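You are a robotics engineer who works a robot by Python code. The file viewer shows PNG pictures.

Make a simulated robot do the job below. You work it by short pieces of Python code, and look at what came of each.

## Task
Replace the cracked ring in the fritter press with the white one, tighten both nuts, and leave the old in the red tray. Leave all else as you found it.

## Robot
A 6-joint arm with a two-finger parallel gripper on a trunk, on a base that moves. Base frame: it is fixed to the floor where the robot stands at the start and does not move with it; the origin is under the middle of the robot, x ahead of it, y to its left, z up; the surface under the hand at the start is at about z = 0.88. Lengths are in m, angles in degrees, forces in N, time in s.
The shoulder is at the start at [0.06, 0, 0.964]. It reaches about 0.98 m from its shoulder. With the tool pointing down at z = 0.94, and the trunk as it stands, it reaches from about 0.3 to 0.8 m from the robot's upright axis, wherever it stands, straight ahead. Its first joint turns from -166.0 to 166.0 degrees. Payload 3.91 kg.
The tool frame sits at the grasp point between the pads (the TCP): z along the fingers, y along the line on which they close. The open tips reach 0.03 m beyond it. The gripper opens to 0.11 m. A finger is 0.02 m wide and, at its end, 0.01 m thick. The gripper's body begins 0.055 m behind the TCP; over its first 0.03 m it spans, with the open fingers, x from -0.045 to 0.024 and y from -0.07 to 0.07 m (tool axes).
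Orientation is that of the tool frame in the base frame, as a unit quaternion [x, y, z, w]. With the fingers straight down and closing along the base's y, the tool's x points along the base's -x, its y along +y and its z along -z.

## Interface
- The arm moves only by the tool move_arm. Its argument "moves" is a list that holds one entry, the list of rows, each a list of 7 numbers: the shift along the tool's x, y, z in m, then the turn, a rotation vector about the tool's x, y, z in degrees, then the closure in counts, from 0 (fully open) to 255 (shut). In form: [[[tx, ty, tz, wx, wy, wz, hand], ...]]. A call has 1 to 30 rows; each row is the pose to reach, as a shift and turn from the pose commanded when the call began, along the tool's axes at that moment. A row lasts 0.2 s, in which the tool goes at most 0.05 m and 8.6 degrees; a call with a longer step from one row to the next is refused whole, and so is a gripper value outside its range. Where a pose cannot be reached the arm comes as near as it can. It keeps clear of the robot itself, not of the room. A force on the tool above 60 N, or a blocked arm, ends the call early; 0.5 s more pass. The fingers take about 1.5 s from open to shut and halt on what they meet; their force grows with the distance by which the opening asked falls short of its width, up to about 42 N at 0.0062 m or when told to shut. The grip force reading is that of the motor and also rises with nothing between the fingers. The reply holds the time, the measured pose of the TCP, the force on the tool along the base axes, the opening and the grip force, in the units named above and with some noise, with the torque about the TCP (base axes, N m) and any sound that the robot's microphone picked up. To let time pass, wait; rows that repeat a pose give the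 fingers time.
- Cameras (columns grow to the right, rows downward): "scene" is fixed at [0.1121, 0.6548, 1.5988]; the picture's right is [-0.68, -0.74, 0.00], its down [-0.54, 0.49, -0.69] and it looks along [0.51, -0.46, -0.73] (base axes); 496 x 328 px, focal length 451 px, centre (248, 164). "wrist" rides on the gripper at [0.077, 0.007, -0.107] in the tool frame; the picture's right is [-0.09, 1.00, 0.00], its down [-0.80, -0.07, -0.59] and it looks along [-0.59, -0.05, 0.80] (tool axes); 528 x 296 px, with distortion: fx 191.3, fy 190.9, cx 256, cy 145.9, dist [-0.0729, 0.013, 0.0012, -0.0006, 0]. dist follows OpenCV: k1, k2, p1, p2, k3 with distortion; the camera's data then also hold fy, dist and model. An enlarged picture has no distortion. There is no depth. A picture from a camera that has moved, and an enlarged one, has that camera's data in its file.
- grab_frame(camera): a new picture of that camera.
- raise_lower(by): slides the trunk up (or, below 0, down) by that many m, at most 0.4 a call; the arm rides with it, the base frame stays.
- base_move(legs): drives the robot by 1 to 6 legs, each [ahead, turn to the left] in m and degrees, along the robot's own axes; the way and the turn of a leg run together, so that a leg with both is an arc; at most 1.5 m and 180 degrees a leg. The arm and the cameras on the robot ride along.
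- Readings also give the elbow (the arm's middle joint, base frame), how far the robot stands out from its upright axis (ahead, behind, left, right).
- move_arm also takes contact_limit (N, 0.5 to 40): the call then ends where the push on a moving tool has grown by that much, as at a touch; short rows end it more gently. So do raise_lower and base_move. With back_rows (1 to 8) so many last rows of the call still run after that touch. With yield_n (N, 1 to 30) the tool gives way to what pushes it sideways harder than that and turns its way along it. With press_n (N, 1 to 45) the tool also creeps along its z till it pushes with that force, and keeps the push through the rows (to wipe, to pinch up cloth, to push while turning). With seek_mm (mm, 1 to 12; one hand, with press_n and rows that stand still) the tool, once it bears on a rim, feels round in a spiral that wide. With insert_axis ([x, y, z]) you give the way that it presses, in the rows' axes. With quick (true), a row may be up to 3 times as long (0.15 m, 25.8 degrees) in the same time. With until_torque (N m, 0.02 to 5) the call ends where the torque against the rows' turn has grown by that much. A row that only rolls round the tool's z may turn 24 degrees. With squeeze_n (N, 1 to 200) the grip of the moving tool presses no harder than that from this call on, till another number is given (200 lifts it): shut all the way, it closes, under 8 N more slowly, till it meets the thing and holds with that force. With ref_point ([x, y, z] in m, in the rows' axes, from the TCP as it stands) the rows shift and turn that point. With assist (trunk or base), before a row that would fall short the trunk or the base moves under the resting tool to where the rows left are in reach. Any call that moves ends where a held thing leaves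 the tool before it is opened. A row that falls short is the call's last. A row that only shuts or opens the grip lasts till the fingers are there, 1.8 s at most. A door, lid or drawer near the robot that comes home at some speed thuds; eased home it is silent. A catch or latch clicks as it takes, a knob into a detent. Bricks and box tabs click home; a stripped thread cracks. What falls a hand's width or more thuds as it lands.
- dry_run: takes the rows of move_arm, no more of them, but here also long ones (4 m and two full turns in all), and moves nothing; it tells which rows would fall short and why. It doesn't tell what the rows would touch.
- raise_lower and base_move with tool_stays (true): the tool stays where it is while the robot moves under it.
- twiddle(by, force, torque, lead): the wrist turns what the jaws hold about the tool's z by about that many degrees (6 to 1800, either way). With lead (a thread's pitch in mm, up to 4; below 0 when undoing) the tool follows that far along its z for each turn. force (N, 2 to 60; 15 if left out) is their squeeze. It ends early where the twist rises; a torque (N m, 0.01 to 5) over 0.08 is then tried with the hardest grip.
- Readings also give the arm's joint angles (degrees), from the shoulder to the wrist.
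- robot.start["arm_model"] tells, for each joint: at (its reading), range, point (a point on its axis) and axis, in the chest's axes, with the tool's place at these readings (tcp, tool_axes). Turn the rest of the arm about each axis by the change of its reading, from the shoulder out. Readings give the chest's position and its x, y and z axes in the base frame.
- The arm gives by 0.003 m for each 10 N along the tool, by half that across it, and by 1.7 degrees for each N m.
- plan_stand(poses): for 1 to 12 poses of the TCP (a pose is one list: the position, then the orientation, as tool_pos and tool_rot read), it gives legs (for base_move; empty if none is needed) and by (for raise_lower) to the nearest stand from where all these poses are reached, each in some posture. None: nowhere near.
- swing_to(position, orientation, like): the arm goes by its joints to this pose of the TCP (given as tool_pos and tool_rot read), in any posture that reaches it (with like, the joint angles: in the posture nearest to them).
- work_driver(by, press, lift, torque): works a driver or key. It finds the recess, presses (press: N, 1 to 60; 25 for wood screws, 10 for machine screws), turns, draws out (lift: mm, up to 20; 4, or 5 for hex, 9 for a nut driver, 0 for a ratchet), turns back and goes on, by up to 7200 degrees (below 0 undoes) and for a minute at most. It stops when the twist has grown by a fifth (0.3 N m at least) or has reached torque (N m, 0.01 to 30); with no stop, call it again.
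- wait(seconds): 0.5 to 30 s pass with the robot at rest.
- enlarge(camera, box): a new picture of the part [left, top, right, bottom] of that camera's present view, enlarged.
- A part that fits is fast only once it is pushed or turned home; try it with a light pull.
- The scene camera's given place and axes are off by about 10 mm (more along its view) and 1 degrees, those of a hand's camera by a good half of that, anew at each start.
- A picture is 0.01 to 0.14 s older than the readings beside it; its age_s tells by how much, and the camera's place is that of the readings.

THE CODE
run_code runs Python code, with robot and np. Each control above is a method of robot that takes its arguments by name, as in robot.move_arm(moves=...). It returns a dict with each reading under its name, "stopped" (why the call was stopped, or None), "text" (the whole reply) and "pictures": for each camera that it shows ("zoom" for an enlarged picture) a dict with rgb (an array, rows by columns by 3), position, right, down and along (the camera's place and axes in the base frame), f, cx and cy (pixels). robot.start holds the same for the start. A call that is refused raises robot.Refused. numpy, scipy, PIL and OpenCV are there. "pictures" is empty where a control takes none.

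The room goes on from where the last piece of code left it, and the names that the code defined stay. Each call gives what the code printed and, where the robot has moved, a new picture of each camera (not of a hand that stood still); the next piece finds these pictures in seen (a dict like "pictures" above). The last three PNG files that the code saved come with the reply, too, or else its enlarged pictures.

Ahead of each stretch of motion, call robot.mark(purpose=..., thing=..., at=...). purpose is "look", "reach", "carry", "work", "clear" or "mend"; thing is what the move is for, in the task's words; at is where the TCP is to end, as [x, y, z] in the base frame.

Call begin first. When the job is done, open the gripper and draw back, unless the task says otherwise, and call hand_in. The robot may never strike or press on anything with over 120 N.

Request:
begin()

```text
The code runs in /workdir/runs/start0.
time: 0.0
tool_pos: [0.4257, 0.0514, 1.1537]
tool_rot: [-0.001, 1.0, 0.0, 0.001]
wrist_force: [-0.5, -0.5, 0.5]
moment: [0.03, 0.0, 0.03]
width: 0.11
grasp_force: 0.1
joint angles: [-8.0, -5.7, 0.0, 102.6, 0.0, 83.1, 8.0]
elbow: [0.0572, -0.0001, 1.3668]
trunk travel left (down, up): [-0.389, 0.221]
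robot x, y, heading: [0.0028, -0.0003, -0.1]
stands out: [0.471, 0.26, 0.263, 0.263]
chest position: [-0.0013, 0.0003, 0.9658]
chest axes: [[1.0, 0.0, 0.0], [0.0, 1.0, 0.0], [0.0, 0.0, 1.0]]
at 0 s; pictures: scene, wrist
```

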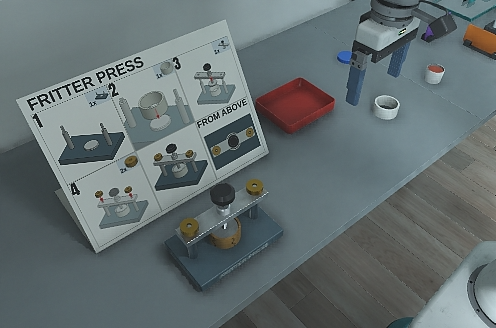

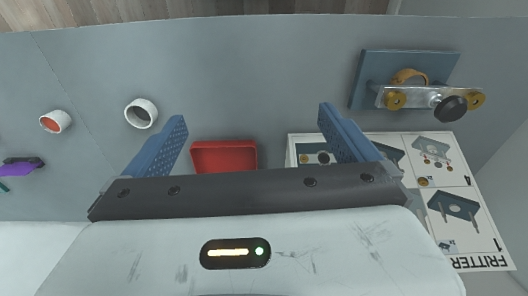

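```python
from PIL import Image
import json
print({k:v for k,v in robot.start.items() if k not in('pictures',)})
for c,p in robot.start['pictures'].items():
    print(c,{k:v for k,v in p.items() if k!='rgb'})
def sv(r,name):
    p=r['pictures']; p=p.get('zoom') or list(p.values())[0]
    Image.fromarray(p['rgb']).save(name); print(name,p['rgb'].shape,{k:v for k,v in p.items() if k!='rgb'}); return p
z1=sv(robot.enlarge(camera='scene',box=[10,10,280,260]),'a.png')
z2=sv(robot.enlarge(camera='scene',box=[155,170,295,300]),'b.png')
z3=sv(robot.enlarge(camera='wrist',box=[340,35,500,135]),'c.png')
```

```text
{'stopped': None, 'text': 'time: 0.0\ntool_pos: [0.4257, 0.0514, 1.1537]\ntool_rot: [-0.001, 1.0, 0.0, 0.001]\nwrist_force: [-0.5, -0.5, 0.5]\nmoment: [0.03, 0.0, 0.03]\nwidth: 0.11\ngrasp_force: 0.1\njoint angles: [-8.0, -5.7, 0.0, 102.6, 0.0, 83.1, 8.0]\nelbow: [0.0572, -0.0001, 1.3668]\ntrunk travel left (down, up): [-0.389, 0.221]\nrobot x, y, heading: [0.0028, -0.0003, -0.1]\nstands out: [0.471, 0.26, 0.263, 0.263]\nchest position: [-0.0013, 0.0003, 0.9658]\nchest axes: [[1.0, 0.0, 0.0], [0.0, 1.0, 0.0], [0.0, 0.0, 1.0]]', 'time': 0.0, 'tool_pos': [0.4257, 0.0514, 1.1537], 'tool_rot': [-0.001, 1.0, 0.0, 0.001], 'wrist_force': [-0.5, -0.5, 0.5], 'moment': [0.03, 0.0, 0.03], 'width': 0.11, 'grasp_force': 0.1, 'joint angles': [-8.0, -5.7, 0.0, 102.6, 0.0, 83.1, 8.0], 'elbow': [0.0572, -0.0001, 1.3668], 'trunk travel left (down, up)': [-0.389, 0.221], 'robot x, y, heading': [0.0028, -0.0003, -0.1], 'stands out': [0.471, 0.26, 0.263, 0.263], 'chest position': [-0.0013, 0.0003, 0.9658], 'chest axes': [[1.0, 0.0, 0.0], [0.0, 1.0, 0.0], [0.0, 0.0, 1.0]], 'arm_model': {'at': [-7.99, -5.68, 0.0, 102.57, -0.01, 83.11, 7.99], 'range': [[-164.0, 164.0], [-84.0, 118.0], [0.0, 0.0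], [2.0, 147.0], [-164.0, 164.0], [-115.0, 115.0], [-172.0, 172.0]], 'point': [[0.06, 0.0, -0.1598], [0.06, 0.0, 0.0002], [0.0482, -0.0017, 0.1196], [0.058, -0.0003, 0.4019], [0.1789, 0.0166, 0.4253], [0.4262, 0.0514, 0.3951], [0.4262, 0.0514, 0.3251]], 'axis': [[0.0, 0.0, -1.0], [-0.1389, 0.9903, 0.0], [0.0, 0.0, 0.0], [-0.1389, 0.9903, 0.0], [0.9832, 0.1379, -0.1199], [-0.139, 0.9903, -0.0001], [0.0001, -0.0001, -1.0]], 'slides': [False, False, False, False, False, False, False], 'tcp': [0.4262, 0.0513, 0.1901], 'tool_axes': [[-1.0, 0.0, -0.0001], [0.0, 1.0, -0.0001], [0.0001, -0.0001, -1.0]]}}
scene {'position': array([0.1121, 0.6548, 1.5988]), 'right': array([-0.6771, -0.7359,  0.    ]), 'down': array([-0.5353,  0.4925, -0.6862]), 'along': array([ 0.505 , -0.4646, -0.7274]), 'f': 450.6, 'cx': 248.0, 'cy': 164.0, 'age_s': 0.108}
wrist {'position': array([0.3494, 0.0584, 1.2615]), 'right': array([0.0873, 0.9962, 0.    ]), 'down': array([ 0.8019, -0.0703,  0.5933]), 'along': array([ 0.5911, -0.0518, -0.805 ]), 'f': 191.3, 'cx': 256.0, 'cy': 145.9, 'fy': 190.9, 'dist': array([-0.0729,  0.013 ,  0.0012, -0.0006,  0.    ]), 'model': 'radial', 'age_s': 0.116}
a.png (328, 496, 3) {'position': array([0.1121, 0.6548, 1.5988]), 'right': array([-0.6771, -0.7359,  0.    ]), 'down': array([-0.5353,  0.4925, -0.6862]), 'along': array([ 0.505 , -0.4646, -0.7274]), 'f': 591.2, 'cx': 325.4, 'cy': 202.0, 'age_s': 0.108}
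b.png (328, 496, 3) {'position': array([0.1121, 0.6548, 1.5988]), 'right': array([-0.6771, -0.7359,  0.    ]), 'down': array([-0.5353,  0.4925, -0.6862]), 'along': array([ 0.505 , -0.4646, -0.7274]), 'f': 1136.9, 'cx': 306.0, 'cy': -15.1, 'age_s': 0.108}
c.png (296, 528, 3) {'position': array([0.3494, 0.0584, 1.2615]), 'right': array([0.0873, 0.9962, 0.    ]), 'down': array([ 0.8019, -0.0703,  0.5933]), 'along': array([ 0.5911, -0.0518, -0.805 ]), 'f': 499.1, 'cx': -203.0, 'cy': 325.2, 'age_s': 0.116}
at 0 s; pictures: a.png, b.png, c.png
```

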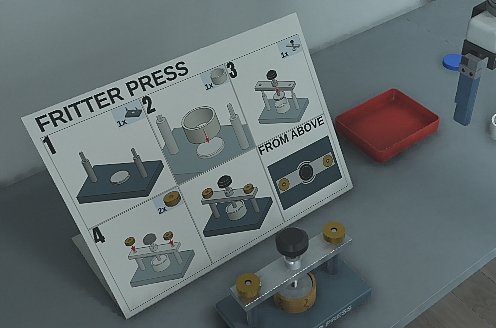

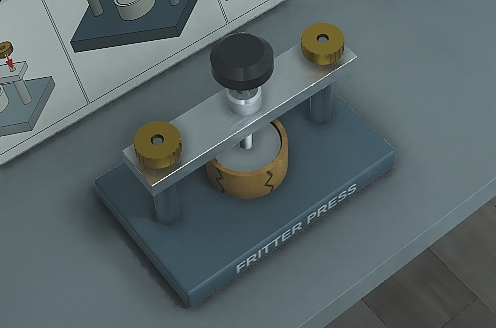

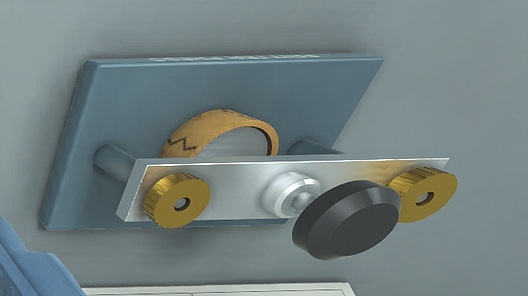

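```python
def zoom(cam,box,name,scale=2):
    r=robot.enlarge(camera=cam,box=box); p=r['pictures'].get('zoom') or list(r['pictures'].values())[0]
    im=Image.fromarray(p['rgb']); im=im.resize((im.width*scale,im.height*scale),Image.LANCZOS); im.save(name)
    p=dict(p); p['scale']=scale
    return p
zoom('scene',[20,70,140,180],'a.png')
zoom('scene',[105,35,245,150],'b.png')
zoom('scene',[60,140,210,250],'c.png')
```

```text
at 0 s; pictures: a.png, b.png, c.png
```

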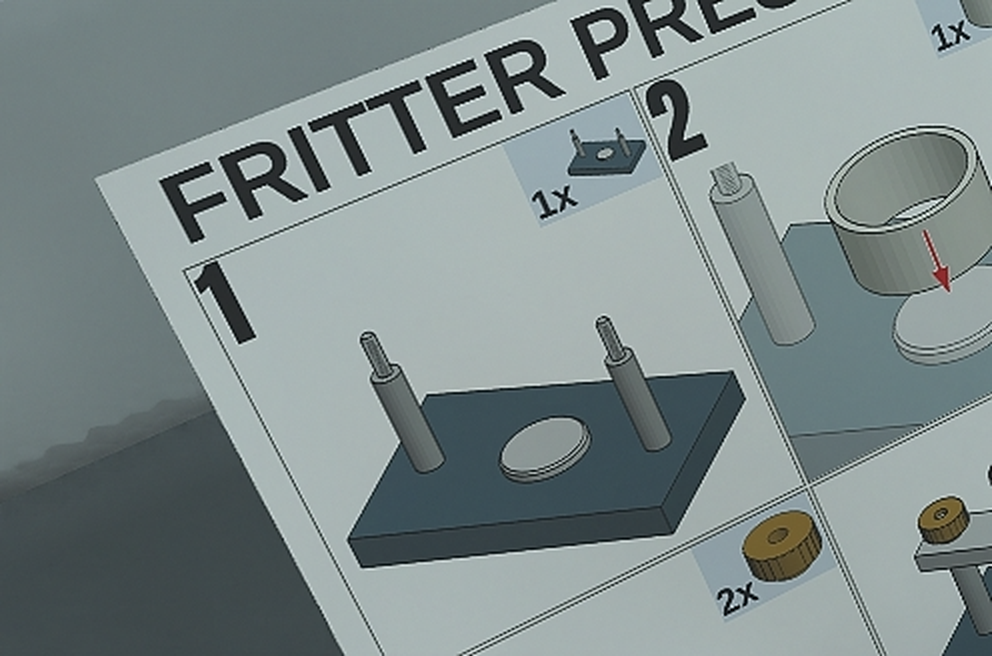

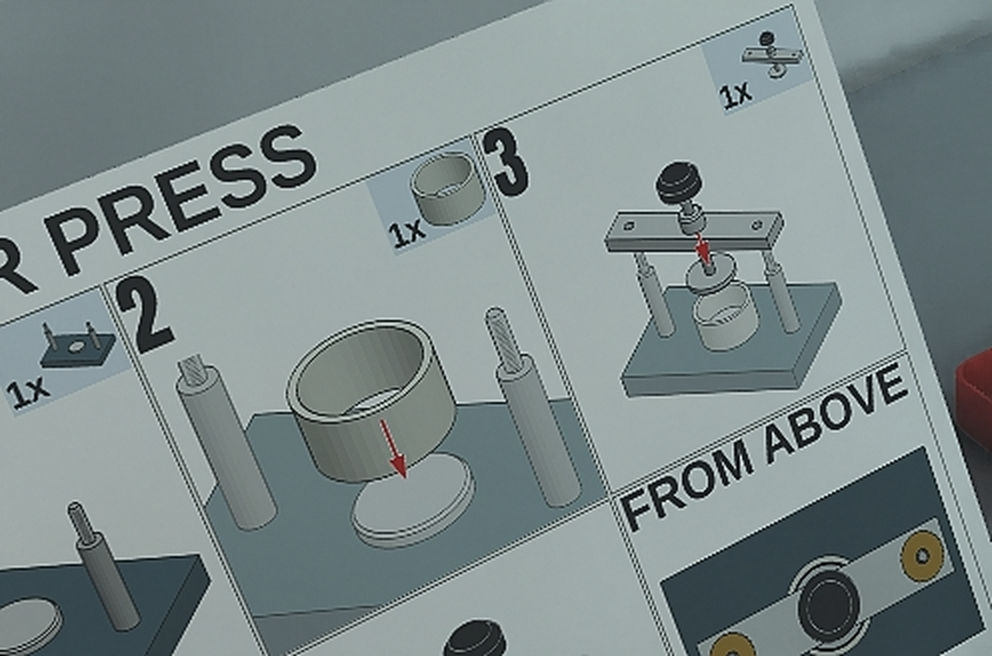

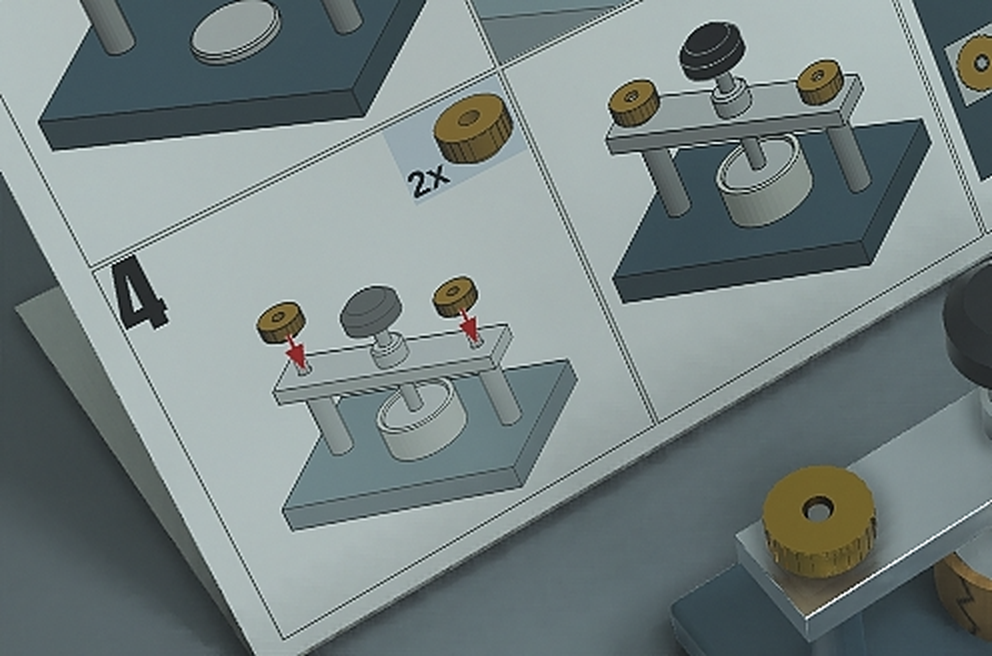

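```python
zoom('scene',[145,105,275,200],'a.png')
zoom('scene',[360,50,460,130],'b.png')
zoom('wrist',[25,80,175,150],'c.png')
```

```text
at 0 s; pictures: a.png, b.png, c.png
```

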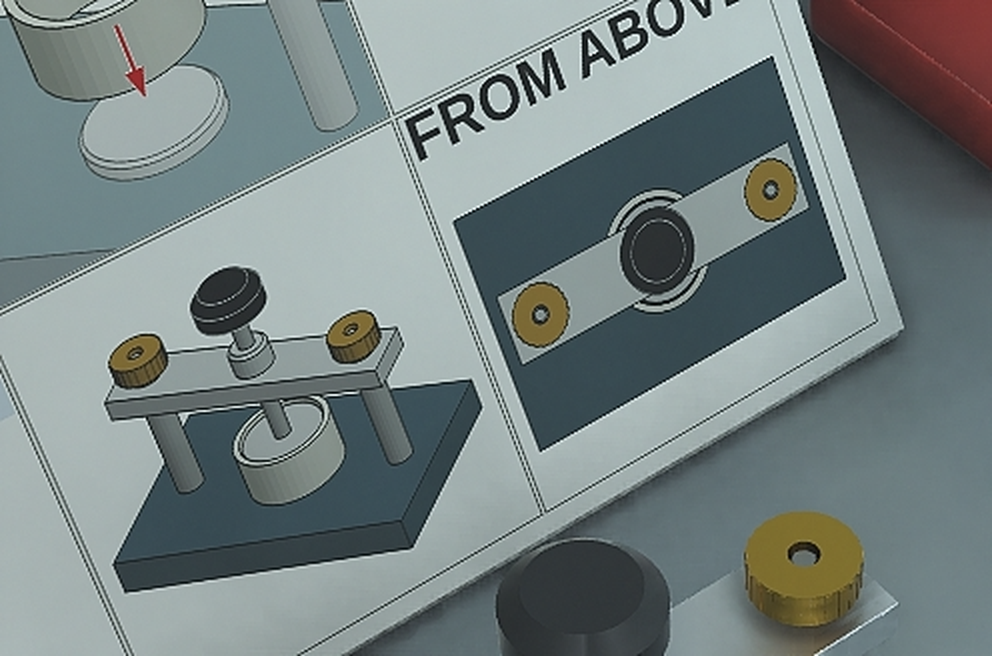

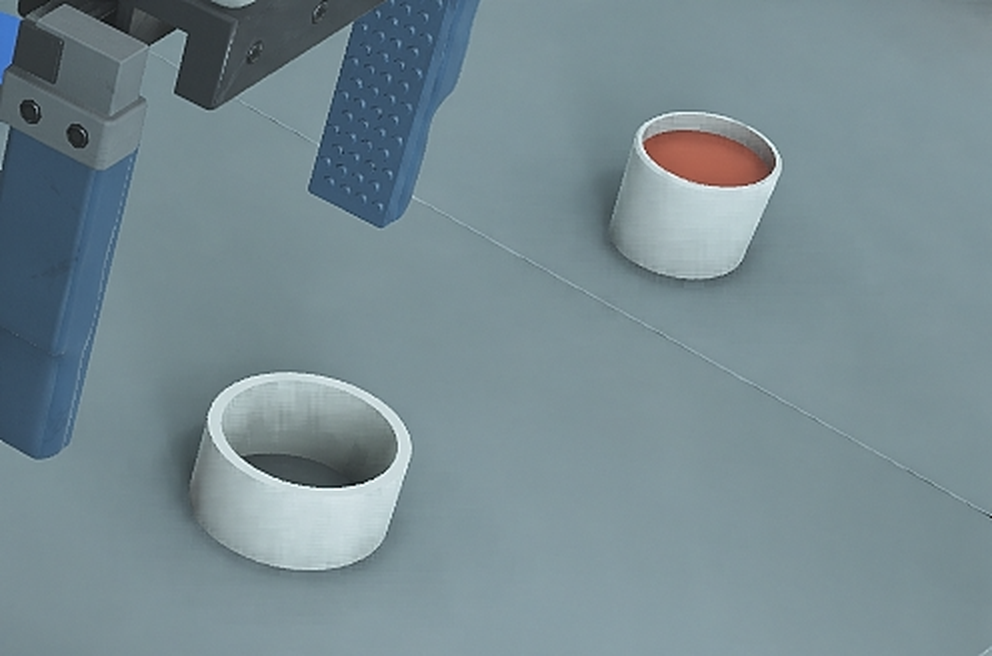

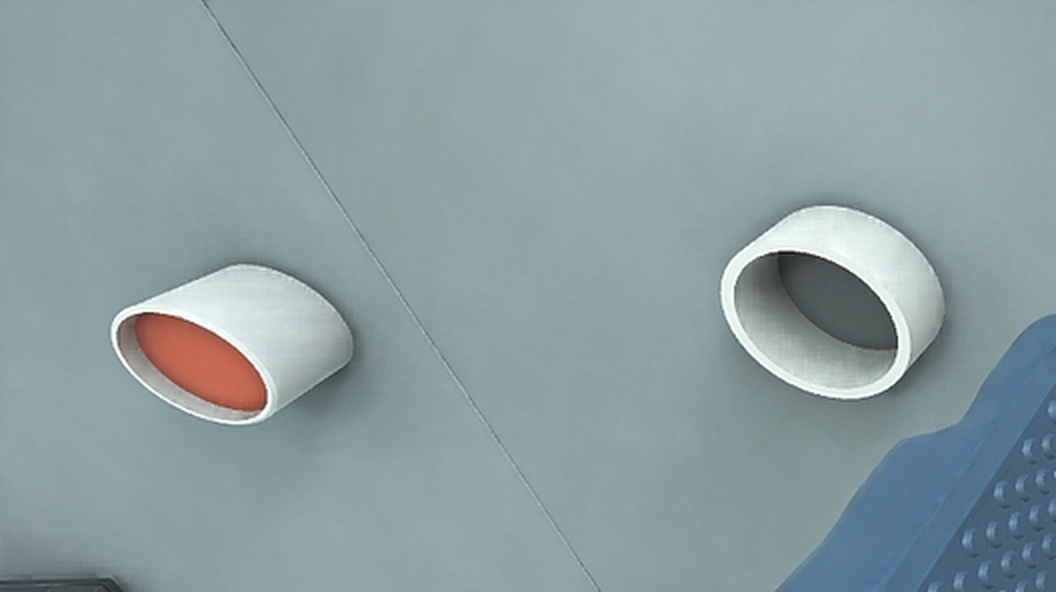

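```python
def ray(p,u,v):
    s=p.get('scale',1)
    u=(u+0.5)/s-0.5; v=(v+0.5)/s-0.5
    if p.get('dist') is not None:
        import cv2
        K=np.array([[p['f'],0,p['cx']],[0,p.get('fy',p['f']),p['cy']],[0,0,1]])
        x,y=cv2.undistortPoints(np.array([[[u,v]]],float),K,np.array(p['dist'],float))[0,0]
    else:
        x=(u-p['cx'])/p['f']; y=(v-p['cy'])/p.get('fy',p['f'])
    d=x*np.array(p['right'])+y*np.array(p['down'])+np.array(p['along'])
    return np.array(p['position'],float),d/np.linalg.norm(d)
def onz(p,u,v,z):
    o,d=ray(p,u,v); return o+d*(z-o[2])/d[2]
def tri(rs):
    A=np.zeros((3,3));b=np.zeros(3)
    for o,d in rs:
        M=np.eye(3)-np.outer(d,d);A+=M;b+=M@o
    x=np.linalg.solve(A,b)
    return x,[np.linalg.norm(np.cross(x-o,d)) for o,d in rs]
def proj(p,X):
    X=np.atleast_2d(X)-np.array(p['position']); s=p.get('scale',1)
    z=X@np.array(p['along']); x=X@np.array(p['right'])/z; y=X@np.array(p['down'])/z
    if p.get('dist') is not None:
        k1,k2,p1,p2,k3=p['dist']; r2=x*x+y*y; g=1+k1*r2+k2*r2*r2+k3*r2**3
        x,y=x*g+2*p1*x*y+p2*(r2+2*x*x), y*g+p1*(r2+2*y*y)+2*p2*x*y
    return (np.stack([x*p['f']+p['cx'],y*p.get('fy',p['f'])+p['cy']],1)+0.5)*s-0.5
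np.set_printoptions(precision=4,suppress=True)
S0=zoom('scene',[160,175,290,295],'a.png')
W0=zoom('wrist',[345,42,495,128],'b.png')
print({k:v for k,v in W0.items() if k!='rgb'})
```

```text
{'position': array([0.3494, 0.0584, 1.2615]), 'right': array([0.0873, 0.9962, 0.    ]), 'down': array([ 0.8019, -0.0703,  0.5933]), 'along': array([ 0.5911, -0.0518, -0.805 ]), 'f': 574.4, 'cx': -272.1, 'cy': 350.4, 'age_s': 0.116, 'scale': 2}
at 0 s; pictures: a.png, b.png
```

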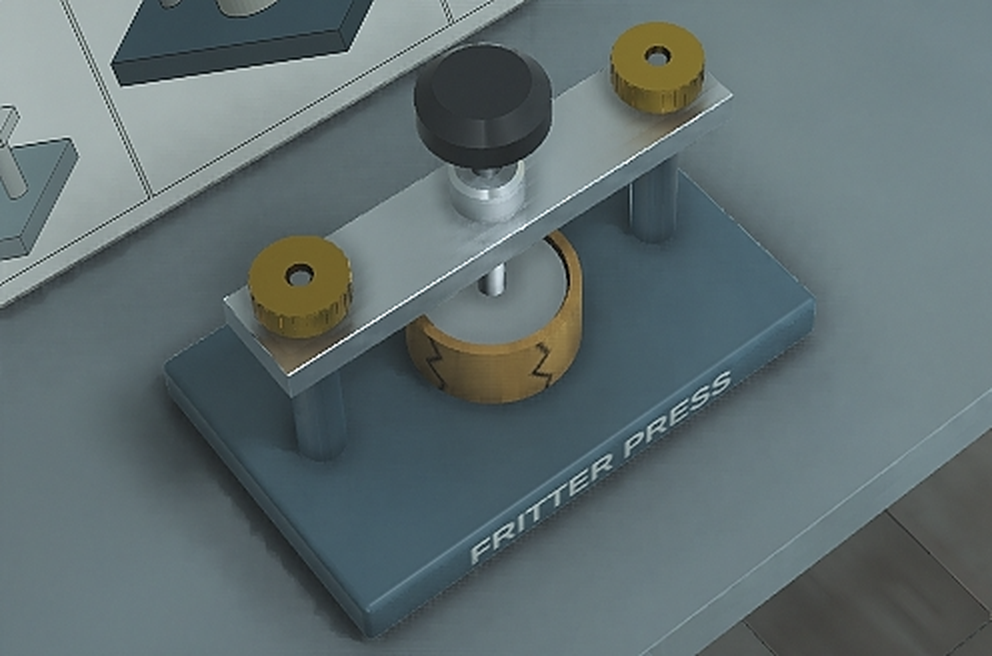

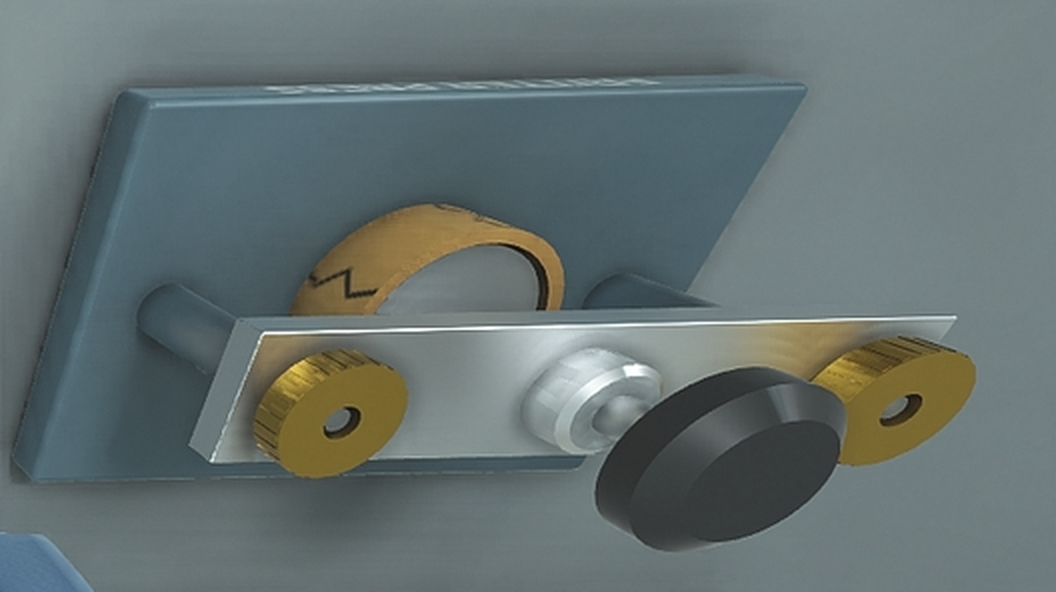

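```python
pts={'nutR':((657,55),(342,422)),'nutL':((299,275),(900,410)),'knob':((481,82),(768,481)),'barFR':((732,95),(262,333)),'barFL':((289,377),(955,317)),'baseFR':((812,297),(150,101)),'baseFL':((368,611),(806,86))}
P0={}
for k,(a,b) in pts.items():
    x,e=tri([ray(S0,*a),ray(W0,*b)]);P0[k]=x;print(k,x,np.round(e,4))
print(np.linalg.norm(P0['nutR']-P0['nutL']))
sc=robot.start['pictures']['scene']; wr=robot.start['pictures']['wrist']
print('ring',tri([ray(sc,386.5,102),ray(wr,138,116)]))
print('cup',tri([ray(sc,436,68),ray(wr,50,124)]))
for n,uv in dict(tray1=(256,103),tray2=(300,78),tray3=(335,100),tray4=(291,126)).items(): print(n,onz(sc,*uv,0.905))
for n,uv in dict(card1=(96,252),card2=(269,154),edge1=(220,328),edge2=(496,115),blue=(345,57)).items(): print(n,onz(sc,*uv,0.88))
print('cardtop',tri([ray(sc,17,99),ray(wr,515,273)]))
print('card bottoms',tri([ray(sc,96,252),ray(wr,452,131)]),tri([ray(sc,269,154),ray(wr,287,133)]))
```

```text
nutR [0.4949 0.2832 0.9731] [0.0042 0.0042]
nutL [0.5032 0.4265 0.9751] [0.0042 0.0042]
knob [0.4979 0.3558 1.0151] [0.0039 0.0039]
barFR [0.4755 0.266  0.9555] [0.0043 0.0043]
barFL [0.4859 0.4456 0.9582] [0.0041 0.0041]
baseFR [0.4327 0.2623 0.8782] [0.0061 0.0061]
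baseFL [0.4442 0.4543 0.8797] [0.005 0.005]
0.1435903966471414
ring (array([ 0.5484, -0.2563,  0.8387]), [np.float64(0.008183166962698801), np.float64(0.008183166962698801)])
cup (array([ 0.5181, -0.4308,  0.8908]), [np.float64(0.012876314326242411), np.float64(0.012876314326242375)])
tray1 [0.7304 0.0596 0.905 ]
tray2 [ 0.7275 -0.0938  0.905 ]
tray3 [ 0.608  -0.0904  0.905 ]
tray4 [0.6152 0.0575 0.905 ]
card1 [0.6369 0.5545 0.88  ]
card2 [0.6019 0.1402 0.88  ]
edge1 [0.3712 0.4785 0.88  ]
edge2 [ 0.3219 -0.3617  0.88  ]
blue [ 0.7314 -0.2875  0.88  ]
cardtop (array([0.7987, 0.5377, 1.1353]), [np.float64(0.0006919585668691693), np.float64(0.000691958566869357)])
card bottoms (array([0.6433, 0.5525, 0.8631]), [np.float64(0.004738170307605037), np.float64(0.004738170307604794)]) (array([0.6239, 0.1153, 0.8442]), [np.float64(0.0020547311025965785), np.float64(0.0020547311025966982)])
at 0 s; pictures: none, as the robot has not moved
```

```python
FS0=zoom('scene',[335,30,425,112],'a.png')
FW0a=zoom('wrist',[120,100,220,185],'b.png')
FW0b=zoom('wrist',[295,90,395,175],'c.png')
from scipy.spatial.transform import Rotation as Rot
T0p=np.array(robot.start['tool_pos']);T0R=Rot.from_quat(robot.start['tool_rot']).as_matrix()
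for sx in(-1,1):
  for sy in(-1,1):
    X=T0p+T0R@np.array([sx*.01,sy*.055,.03]); print(sx,sy,proj(FS0,X),proj(FW0a if sy<0 else FW0b,X))
```

```text
-1 -1 [[613.8307 313.6555]] [[702.8742 259.3613]]
-1 1 [[311.1675 519.0101]] [[355.7203 264.0516]]
1 -1 [[689.2605 352.1574]] [[655.727  120.6162]]
1 1 [[387.6864 562.8673]] [[375.6296 115.3696]]
at 0 s; pictures: a.png, b.png, c.png
```

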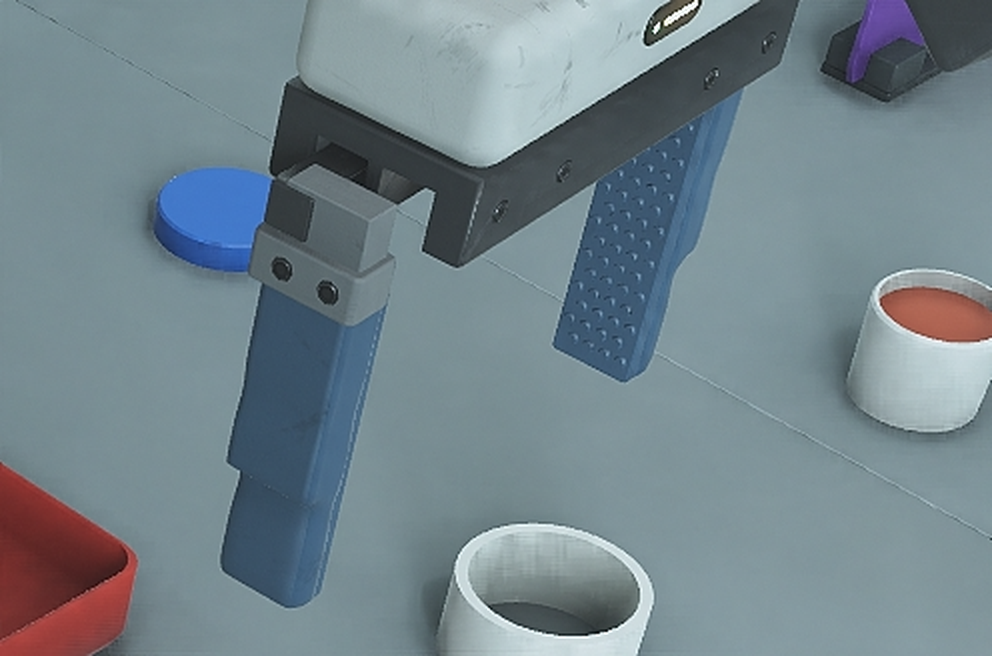

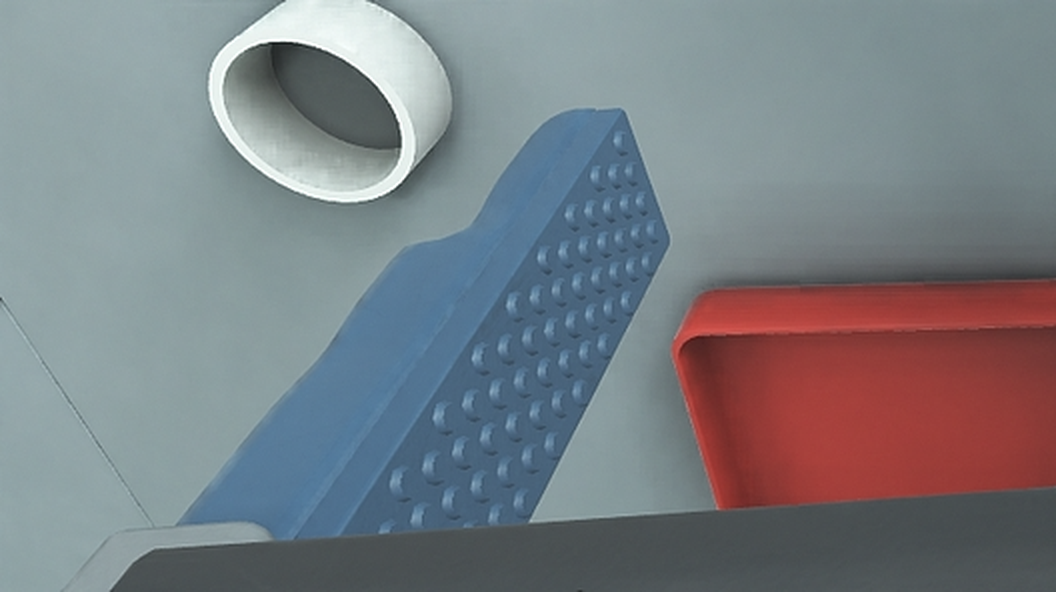

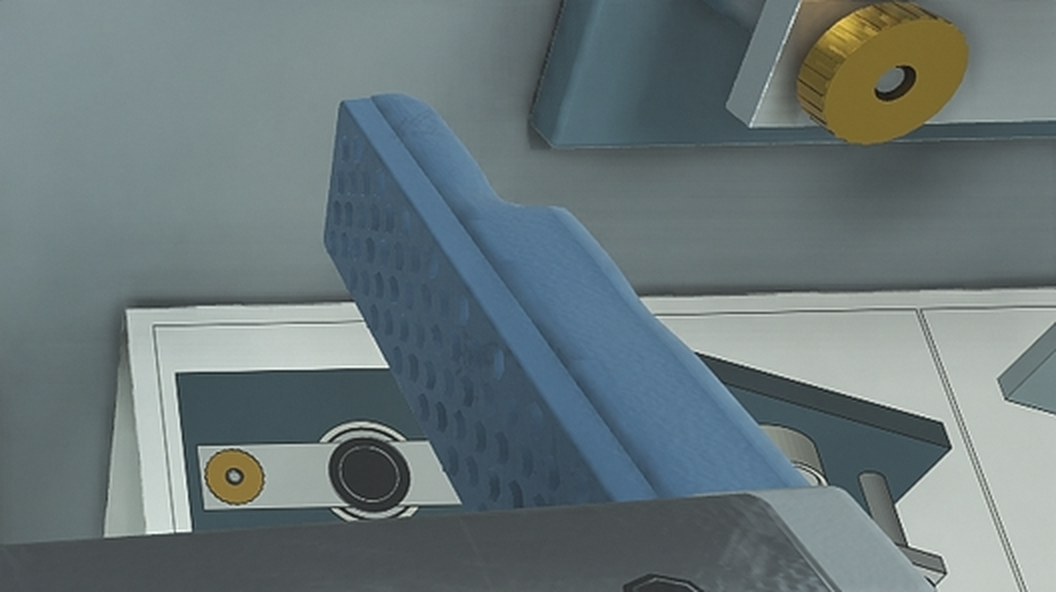

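```python
from scipy.optimize import least_squares
def camR(p):
    M=np.stack([p['right'],p['down'],p['along']],1).astype(float); u,s,vt=np.linalg.svd(M); return u@vt
CAL={'scene':np.zeros(6),'wrist':np.zeros(6)}
def which(p): return 'scene' if np.linalg.norm(np.array(p['position'])-sc['position'])<1e-3 else 'wrist'
def cor(p,c=None):
    if c is None: c=CAL[which(p)]
    R=camR(p); q={k:v for k,v in p.items()}
    q['position']=np.array(p['position'])+R@c[:3]; R2=R@Rot.from_rotvec(c[3:]).as_matrix()
    q['right'],q['down'],q['along']=R2.T
    return q
OBS=[] # (name,pic,u,v,sigma px)
for k,(a,b) in pts.items():
    s=3 if k.startswith('base') else 1.5
    OBS+= [(k,S0,*a,s),(k,W0,*b,s)]
OBS+=[('ringtop',FS0,554,579,2.5),('ringtop',FW0a,312,114,3)]
OBS+=[('cardR',FW0b,126,309,4),('cardR',sc,269,153.5,1),('cardL',sc,96,252,1),('cardL',wr,452,131,1)]
FOBS=[] # (pic, toolpos, toolR, width, sx, sy, u, v, sigma)
for pic,sx,sy,u,v,s in [(FW0a,1,-1,623,109,2),(FW0a,-1,-1,670,243,2),(FW0b,1,1,341,100,2),(FW0b,-1,1,324,245,2),(FS0,-1,-1,553,345,2),(FS0,1,-1,626,382,2),(FS0,1,1,322,595,5)]:
    FOBS.append((pic,T0p,T0R,0.11,sx,sy,u,v,s))
PT={}
def BA(verbose=True,extra=None):
    names=sorted({o[0] for o in OBS})
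    names=[n for n in names if sum(o[0]==n for o in OBS)>1]
    x0=[CAL['scene'],CAL['wrist'],np.zeros(3)]
    for n in names: x0.append(tri([ray(cor(o[1]),o[2],o[3]) for o in OBS if o[0]==n])[0])
    x0=np.concatenate(x0)
    def f(x,lab=False):
        C={'scene':x[:6],'wrist':x[6:12]};g=x[12:15];P=dict(zip(names,x[15:].reshape(-1,3)));r=[];L=[]
        for n,p,u,v,s in OBS:
            if n in P: r.append((proj(cor(p,C[which(p)]),P[n])[0]-[u,v])/s);L.append(n+':'+which(p))
        for p,tp,tR,w,sx,sy,u,v,s in FOBS:
            X=tp+tR@np.array([sx*(.01+g[0]),sy*(w/2+g[1]),.03+g[2]])
            r.append((proj(cor(p,C[which(p)]),X)[0]-[u,v])/s);L.append('finger:'+which(p))
        if lab: return list(zip(L,r))
        r+= [x[:3]/[.008,.008,.015],x[3:6]/.015,x[6:9]/[.004,.004,.007],x[9:12]/.008,(g-[0,.0005,0])/[.0007,.0007,.0007]]
        if extra: r.append(np.array(extra(P)))
        return np.concatenate(r)
    s=least_squares(f,x0,loss='soft_l1',x_scale=1e-3)
    CAL['scene']=s.x[:6];CAL['wrist']=s.x[6:12];PT.update(dict(zip(names,s.x[15:].reshape(-1,3))))
    sd=np.sqrt(np.diag(np.linalg.inv(s.jac.T@s.jac)))
    print('cost',s.cost,'\nscene',CAL['scene'],'\nwrist',CAL['wrist'],sd[6:12],'g',s.x[12:15])
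    for i,n in enumerate(names): print(n,PT[n],sd[15+3*i:18+3*i])
    if verbose: print([(l,np.round(r,1).tolist()) for l,r in f(s.x,True) if np.abs(r).max()>1.5])
def ex(P): return [(P['nutR'][2]-P['nutL'][2])/.0005,(P['barFR'][2]-P['barFL'][2])/.0003,(P['baseFR'][2]-P['baseFL'][2])/.0005]
BA(extra=ex)
```

```text
cost 3.7760047434517645 
scene [ 0.0026 -0.0003  0.0029  0.007   0.0143 -0.0029] 
wrist [ 0.0027  0.0021 -0.0017 -0.0007  0.0074  0.0041] [0.0008 0.0011 0.0018 0.0065 0.0044 0.0021] g [-0.0003  0.0006  0.    ]
barFL [0.4779 0.4355 0.9737] [0.0019 0.0053 0.003 ]
barFR [0.4664 0.2601 0.9737] [0.0016 0.0028 0.003 ]
baseFL [0.4371 0.4441 0.8985] [0.0021 0.0056 0.0042]
baseFR [0.4249 0.2573 0.8986] [0.0019 0.003  0.0042]
cardL [0.6287 0.5381 0.8842] [0.0047 0.0077 0.0053]
cardR [0.6018 0.1186 0.8808] [0.0048 0.0021 0.0067]
knob [0.4893 0.3474 1.0291] [0.0017 0.0039 0.0023]
nutL [0.4946 0.4167 0.9902] [0.002  0.005  0.0028]
nutR [0.4852 0.2767 0.9902] [0.0017 0.003  0.0028]
ringtop [ 0.5108 -0.2     0.9077] [0.0045 0.0071 0.0084]
[]
at 0 s; pictures: none, as the robot has not moved
```

```python
from scipy.spatial.transform import Slerp
LAST={'r':robot.start}
def cnt(w): return float(np.clip(255*(1-w/0.11),0,255))
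RD=np.diag([-1.,1,-1])
def Ryaw(a): return Rot.from_euler('z',a,degrees=True).as_matrix()@RD
def pose(r=None):
    r=r or LAST['r']; return np.array(r['tool_pos'],float),Rot.from_quat(r['tool_rot']).as_matrix()
def yaw_of(R): return np.degrees(np.arctan2(-R[0,1],R[1,1]))
def show(r,full=False):
    LAST['r']=r; p,R=pose(r)
    if full: print(r['text'])
    else:
        std=('time','tool_pos','tool_rot','wrist_force','moment','width','grasp_force','joint angles','elbow','trunk travel','robot x','stands out','chest')
        print('t',r['time'],'p',p,'yaw %.1f'%yaw_of(R),'z',R[:,2],'F',r['wrist_force'],'M',r['moment'],'w',r['width'],'g',r['grasp_force'],'j',r['joint angles'],'stop',r['stopped'],[l for l in r['text'].split('\n') if not l.startswith(std)])
    return r
CMD={'p':None,'R':None,'h':0.}
def base():
    if CMD['p'] is None: return pose()
    return CMD['p'],CMD['R']
def plan(way,R1=None,hand=None,step=0.04,rnd=0.03,hspan=(0,1),rspan=(0,1),nmin=1):
    p0,R0=base(); R1=R0 if R1 is None else R1
    W=[p0]+[np.array(w,float) for w in way]
    D=[W[0]]
    for i in range(1,len(W)-1):
        a,b,c=W[i-1:i+2]; la=np.linalg.norm(a-b); lc=np.linalg.norm(c-b); q=min(rnd,la/2,lc/2)
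        A=b+(a-b)/la*q;C=b+(c-b)/lc*q
        for t in np.linspace(0,1,12): D.append((1-t)**2*A+2*t*(1-t)*b+t*t*C)
    D.append(W[-1]);D=np.array(D);s=np.r_[0,np.cumsum(np.linalg.norm(np.diff(D,axis=0),axis=1))]
    rv=Rot.from_matrix(R0.T@R1).as_rotvec(degrees=True)
    n=int(max(nmin,np.ceil(1.3*s[-1]/step),np.ceil(1.3*np.linalg.norm(rv)/8./(rspan[1]-rspan[0]))))
    assert n<=30,n
    h0=CMD['h'];h1=h0 if hand is None else hand;rows=[]
    for i in range(1,n+1):
        t=i/n;e=0.5*t+0.5*(0.5-0.5*np.cos(np.pi*t))
        P=np.array([np.interp(e*s[-1],s,D[:,k]) for k in range(3)])
        fr=np.clip((e-rspan[0])/(rspan[1]-rspan[0]),0,1);fh=np.clip((e-hspan[0])/(hspan[1]-hspan[0]),0,1)
        rows.append([float(v) for v in (*(R0.T@(P-p0)),*(rv*fr),h0+(h1-h0)*fh)])
    return rows,W[-1],R1,h1
def go(way,R1=None,hand=None,step=0.04,rnd=0.03,hspan=(0,1),rspan=(0,1),nmin=1,**kw):
    rows,p,R,h=plan(way,R1,hand,step,rnd,hspan,rspan,nmin)
    r=robot.move_arm(moves=[rows],**kw);show(r)
    CMD['h']=h
    if r['stopped'] or any(k in kw for k in('press_n','yield_n')): CMD['p']=CMD['R']=None
    else: CMD['p'],CMD['R']=p,R
    return r
def grip(h,**kw):
    r=robot.move_arm(moves=[[[0,0,0,0,0,0,float(h)]]],**kw);CMD['h']=h;return show(r)
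def zoomat(cam,X,half,name):
    p=robot.grab_frame(camera=cam)['pictures'][cam]; u,v=proj(cor(p),X)[0]; H,Wd=p['rgb'].shape[:2]; hv=half*H/Wd
    u=np.clip(u,half,Wd-half);v=np.clip(v,hv,H-hv)
    return zoom(cam,[int(round(u-half)),int(round(v-hv)),int(round(u+half)),int(round(v+hv))],name)
tgt=[0.485,0.277,1.075]
robot.mark(purpose='reach',thing='near nut',at=[0.485,0.277,1.007])
r=go([tgt],Ryaw(0),cnt(0.052))
W1=zoomat('wrist',PT['nutR'],60,'a.png')
W1b=zoomat('wrist',PT['knob']+[0,-.01,-.05],130,'b.png')
S1=zoomat('scene',PT['nutR']+[0,0,.03],50,'c.png')
T1=pose()
```

```text
t 2.3 p [0.4838 0.2768 1.0757] yaw -0.1 z [ 0.004 -0.002 -1.   ] F [0.0, -0.4, 0.1] M [-0.02, 0.0, 0.05] w 0.0512 g 0.1 j [-33.3, 14.9, 0.0, 90.2, -0.2, 74.8, 33.4] stop None ["joints allow a turn about the tool's z of: [140.0, -200.0]"]
at 2 s; pictures: scene, wrist, a.png, b.png, c.png
```

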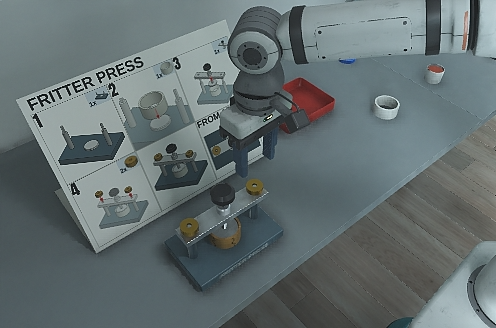

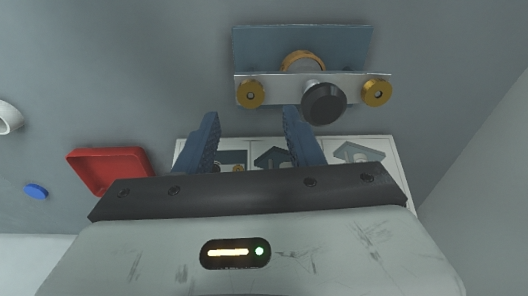

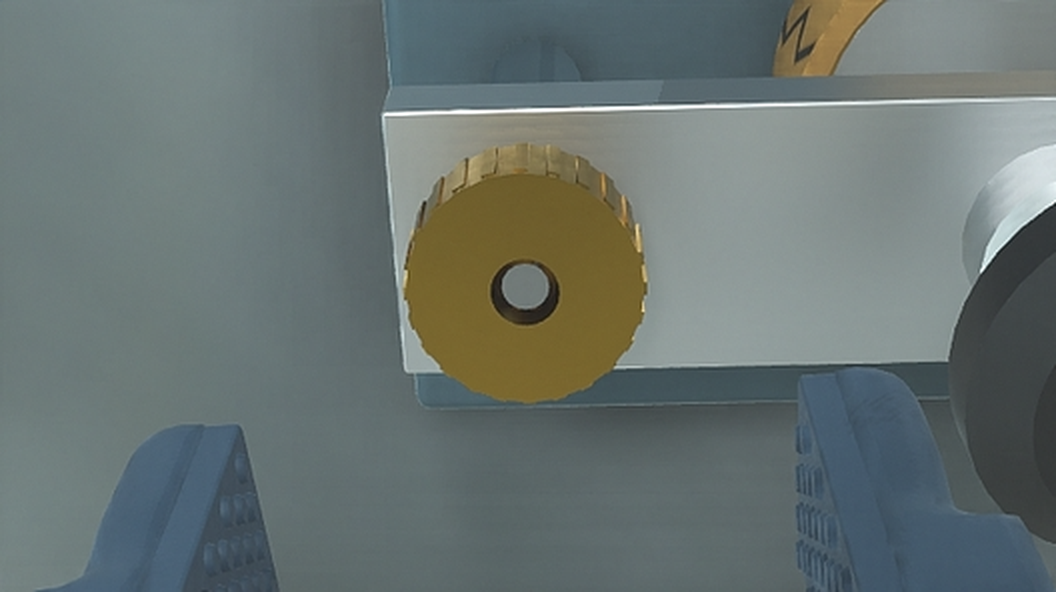

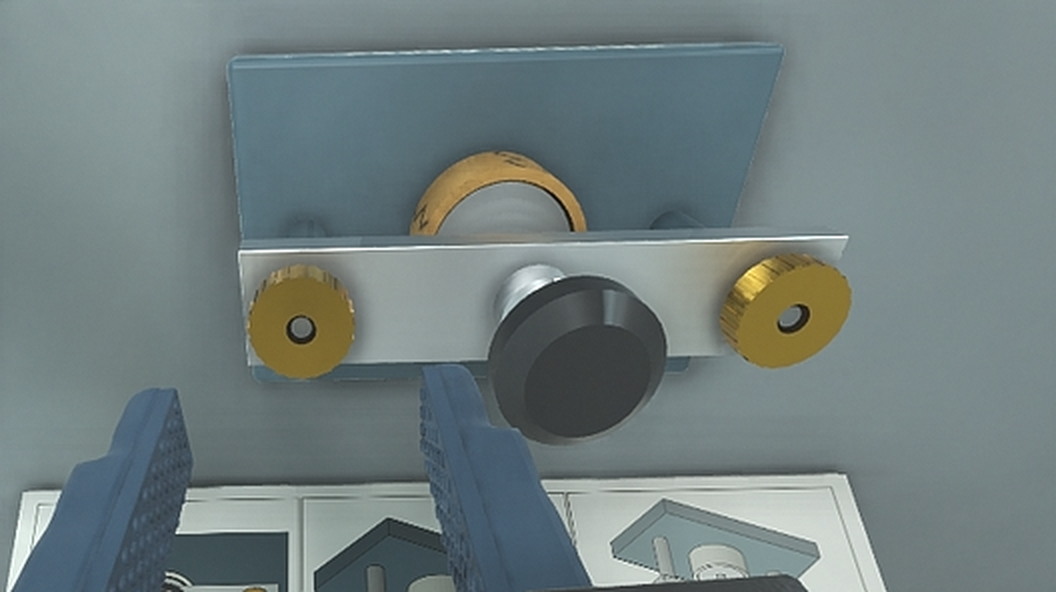

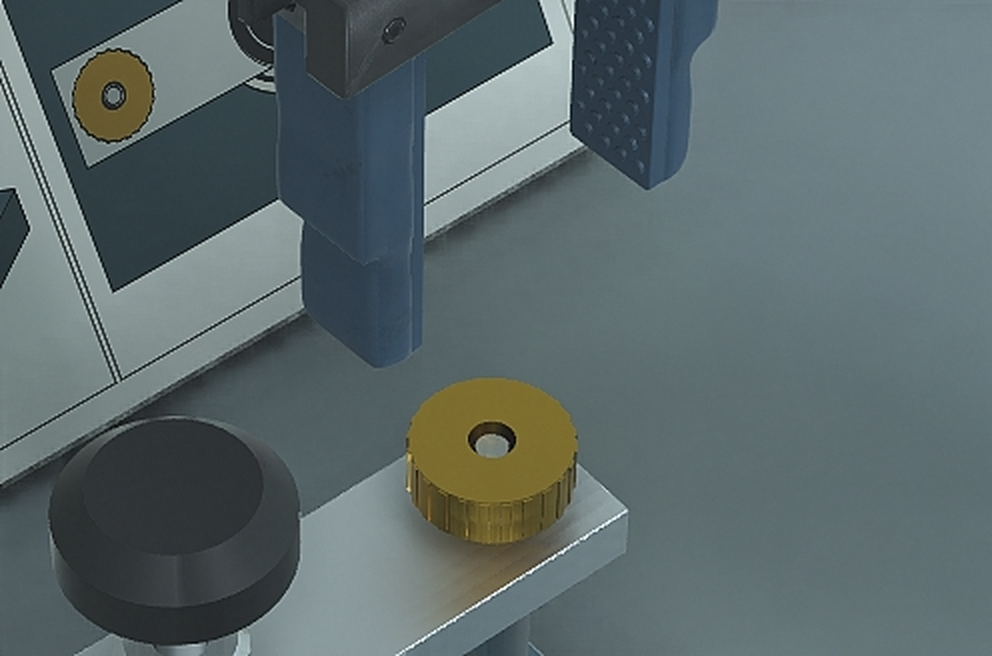

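```python
OBS+=[('nutR',W1,525,292,2),('barFR',W1,384,114,2.5),('barBR',W1,405,372,2.5),('barBR',W0,211,462,2),
('nutL',W1b,793,318,1.5),('knob',W1b,587,381,2),('barFL',W1b,848,236,1.5),('baseFR',W1b,231,67,3),('baseFL',W1b,782,50,3),('cardR',W1b,22,491,2),('cardL',W1b,846,473,2),
('nutR',S1,492,439.5,2),('knob',S1,173,486,2),('barFR',S1,627,511,2)]
FOBS+=[(W1,*T1,0.0515,1,-1,240,425,2),(W1,*T1,0.0515,1,1,801,376,2),(W1b,*T1,0.0515,-1,-1,193,460,2),(W1b,*T1,0.0515,-1,1,420,440,3),(S1,*T1,.0515,-1,-1,571,131,3),(S1,*T1,.0515,1,-1,648,190,3)]
def ex(P): return [(P['nutR'][2]-P['nutL'][2])/.0005,(P['barFR'][2]-P['barFL'][2])/.0003,(P['barFR'][2]-P['barBR'][2])/.0003,(P['baseFR'][2]-P['baseFL'][2])/.0005,(P['cardR'][2]-P['cardL'][2])/.001]
BA(extra=ex)
zt=PT['nutR'][2]
c=cor(W1)
print('nut dia',np.linalg.norm(onz(c,404,290,zt)-onz(c,647,286,zt)),'hole',np.linalg.norm(onz(c,491,292,zt)-onz(c,559,292,zt)))
print('span',np.linalg.norm(PT['nutR']-PT['nutL']),np.degrees(np.arctan2(*(PT['nutL']-PT['nutR'])[:2])),(PT['nutR']+PT['nutL'])/2)
def circ(c,r,n=48): t=np.linspace(0,2*np.pi,n); return np.array(c)+r*np.stack([np.cos(t),np.sin(t),0*t],1)
from PIL import ImageDraw
def overlay(p,curves,name):
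    s=p.get('scale',1);im=Image.fromarray(p['rgb']);im=im.resize((im.width*s,im.height*s),Image.LANCZOS);d=ImageDraw.Draw(im)
    for i,cv in enumerate(curves): d.line([tuple(x) for x in proj(cor(p),cv)],fill=['red','lime','cyan','magenta','yellow'][i%5],width=1)
    im.save(name)
ctr=(PT['nutR']+PT['nutL'])/2
cv=[circ(PT['nutR'],.016),circ(PT['nutR']-[0,0,.012],.016),circ(PT['knob']-[0,0,.006],.021),circ(PT['knob']-[0,0,.016],.021),circ([*ctr[:2],.8985],.030),circ([*ctr[:2],.9285],.030)]
overlay(S1,cv,'a.png');overlay(S0,cv,'b.png');overlay(W0,cv,'c.png')
```

```text
cost 45.121160816503235 
scene [ 0.0068  0.0007  0.0045  0.0085  0.0103 -0.0043] 
wrist [ 0.0022  0.0032 -0.002   0.001   0.0085 -0.0001] [0.0003 0.001  0.0014 0.0054 0.0016 0.002 ] g [0.     0.0006 0.0001]
barBR [0.5012 0.2572 0.9743] [0.0008 0.0004 0.0014]
barFL [0.4764 0.4345 0.9743] [0.0008 0.0005 0.0014]
barFR [0.4658 0.2596 0.9742] [0.0008 0.0004 0.0014]
baseFL [0.4359 0.4428 0.8993] [0.001  0.0009 0.0018]
baseFR [0.4248 0.2565 0.8994] [0.0012 0.0007 0.0018]
cardL [0.626  0.5379 0.8837] [0.0019 0.0017 0.0026]
cardR [0.6001 0.1183 0.8836] [0.002  0.0012 0.0026]
knob [0.4881 0.3463 1.0298] [0.0008 0.0004 0.0013]
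nutL [0.4931 0.4157 0.9907] [0.0009 0.0005 0.0014]
nutR [0.4844 0.2761 0.9907] [0.0007 0.0003 0.0014]
ringtop [ 0.5136 -0.2027  0.9055] [0.0037 0.0053 0.0063]
[('knob:wrist', [1.8, 1.1]), ('finger:wrist', [1.6, -6.1]), ('finger:wrist', [2.2, -3.2]), ('finger:wrist', [1.4, -3.7]), ('finger:wrist', [0.8, -1.8]), ('finger:wrist', [-3.1, 1.9]), ('finger:wrist', [-5.9, 4.6]), ('finger:wrist', [-1.0, 4.4]), ('finger:wrist', [-0.8, 4.0]), ('finger:scene', [-1.2, -1.6])]
nut dia 0.030475984086410998 hole 0.008537854454349961
span 0.13988779471354906 3.5658310634023476 [0.4888 0.3459 0.9907]
at 2 s; pictures: a.png, b.png, c.png
```

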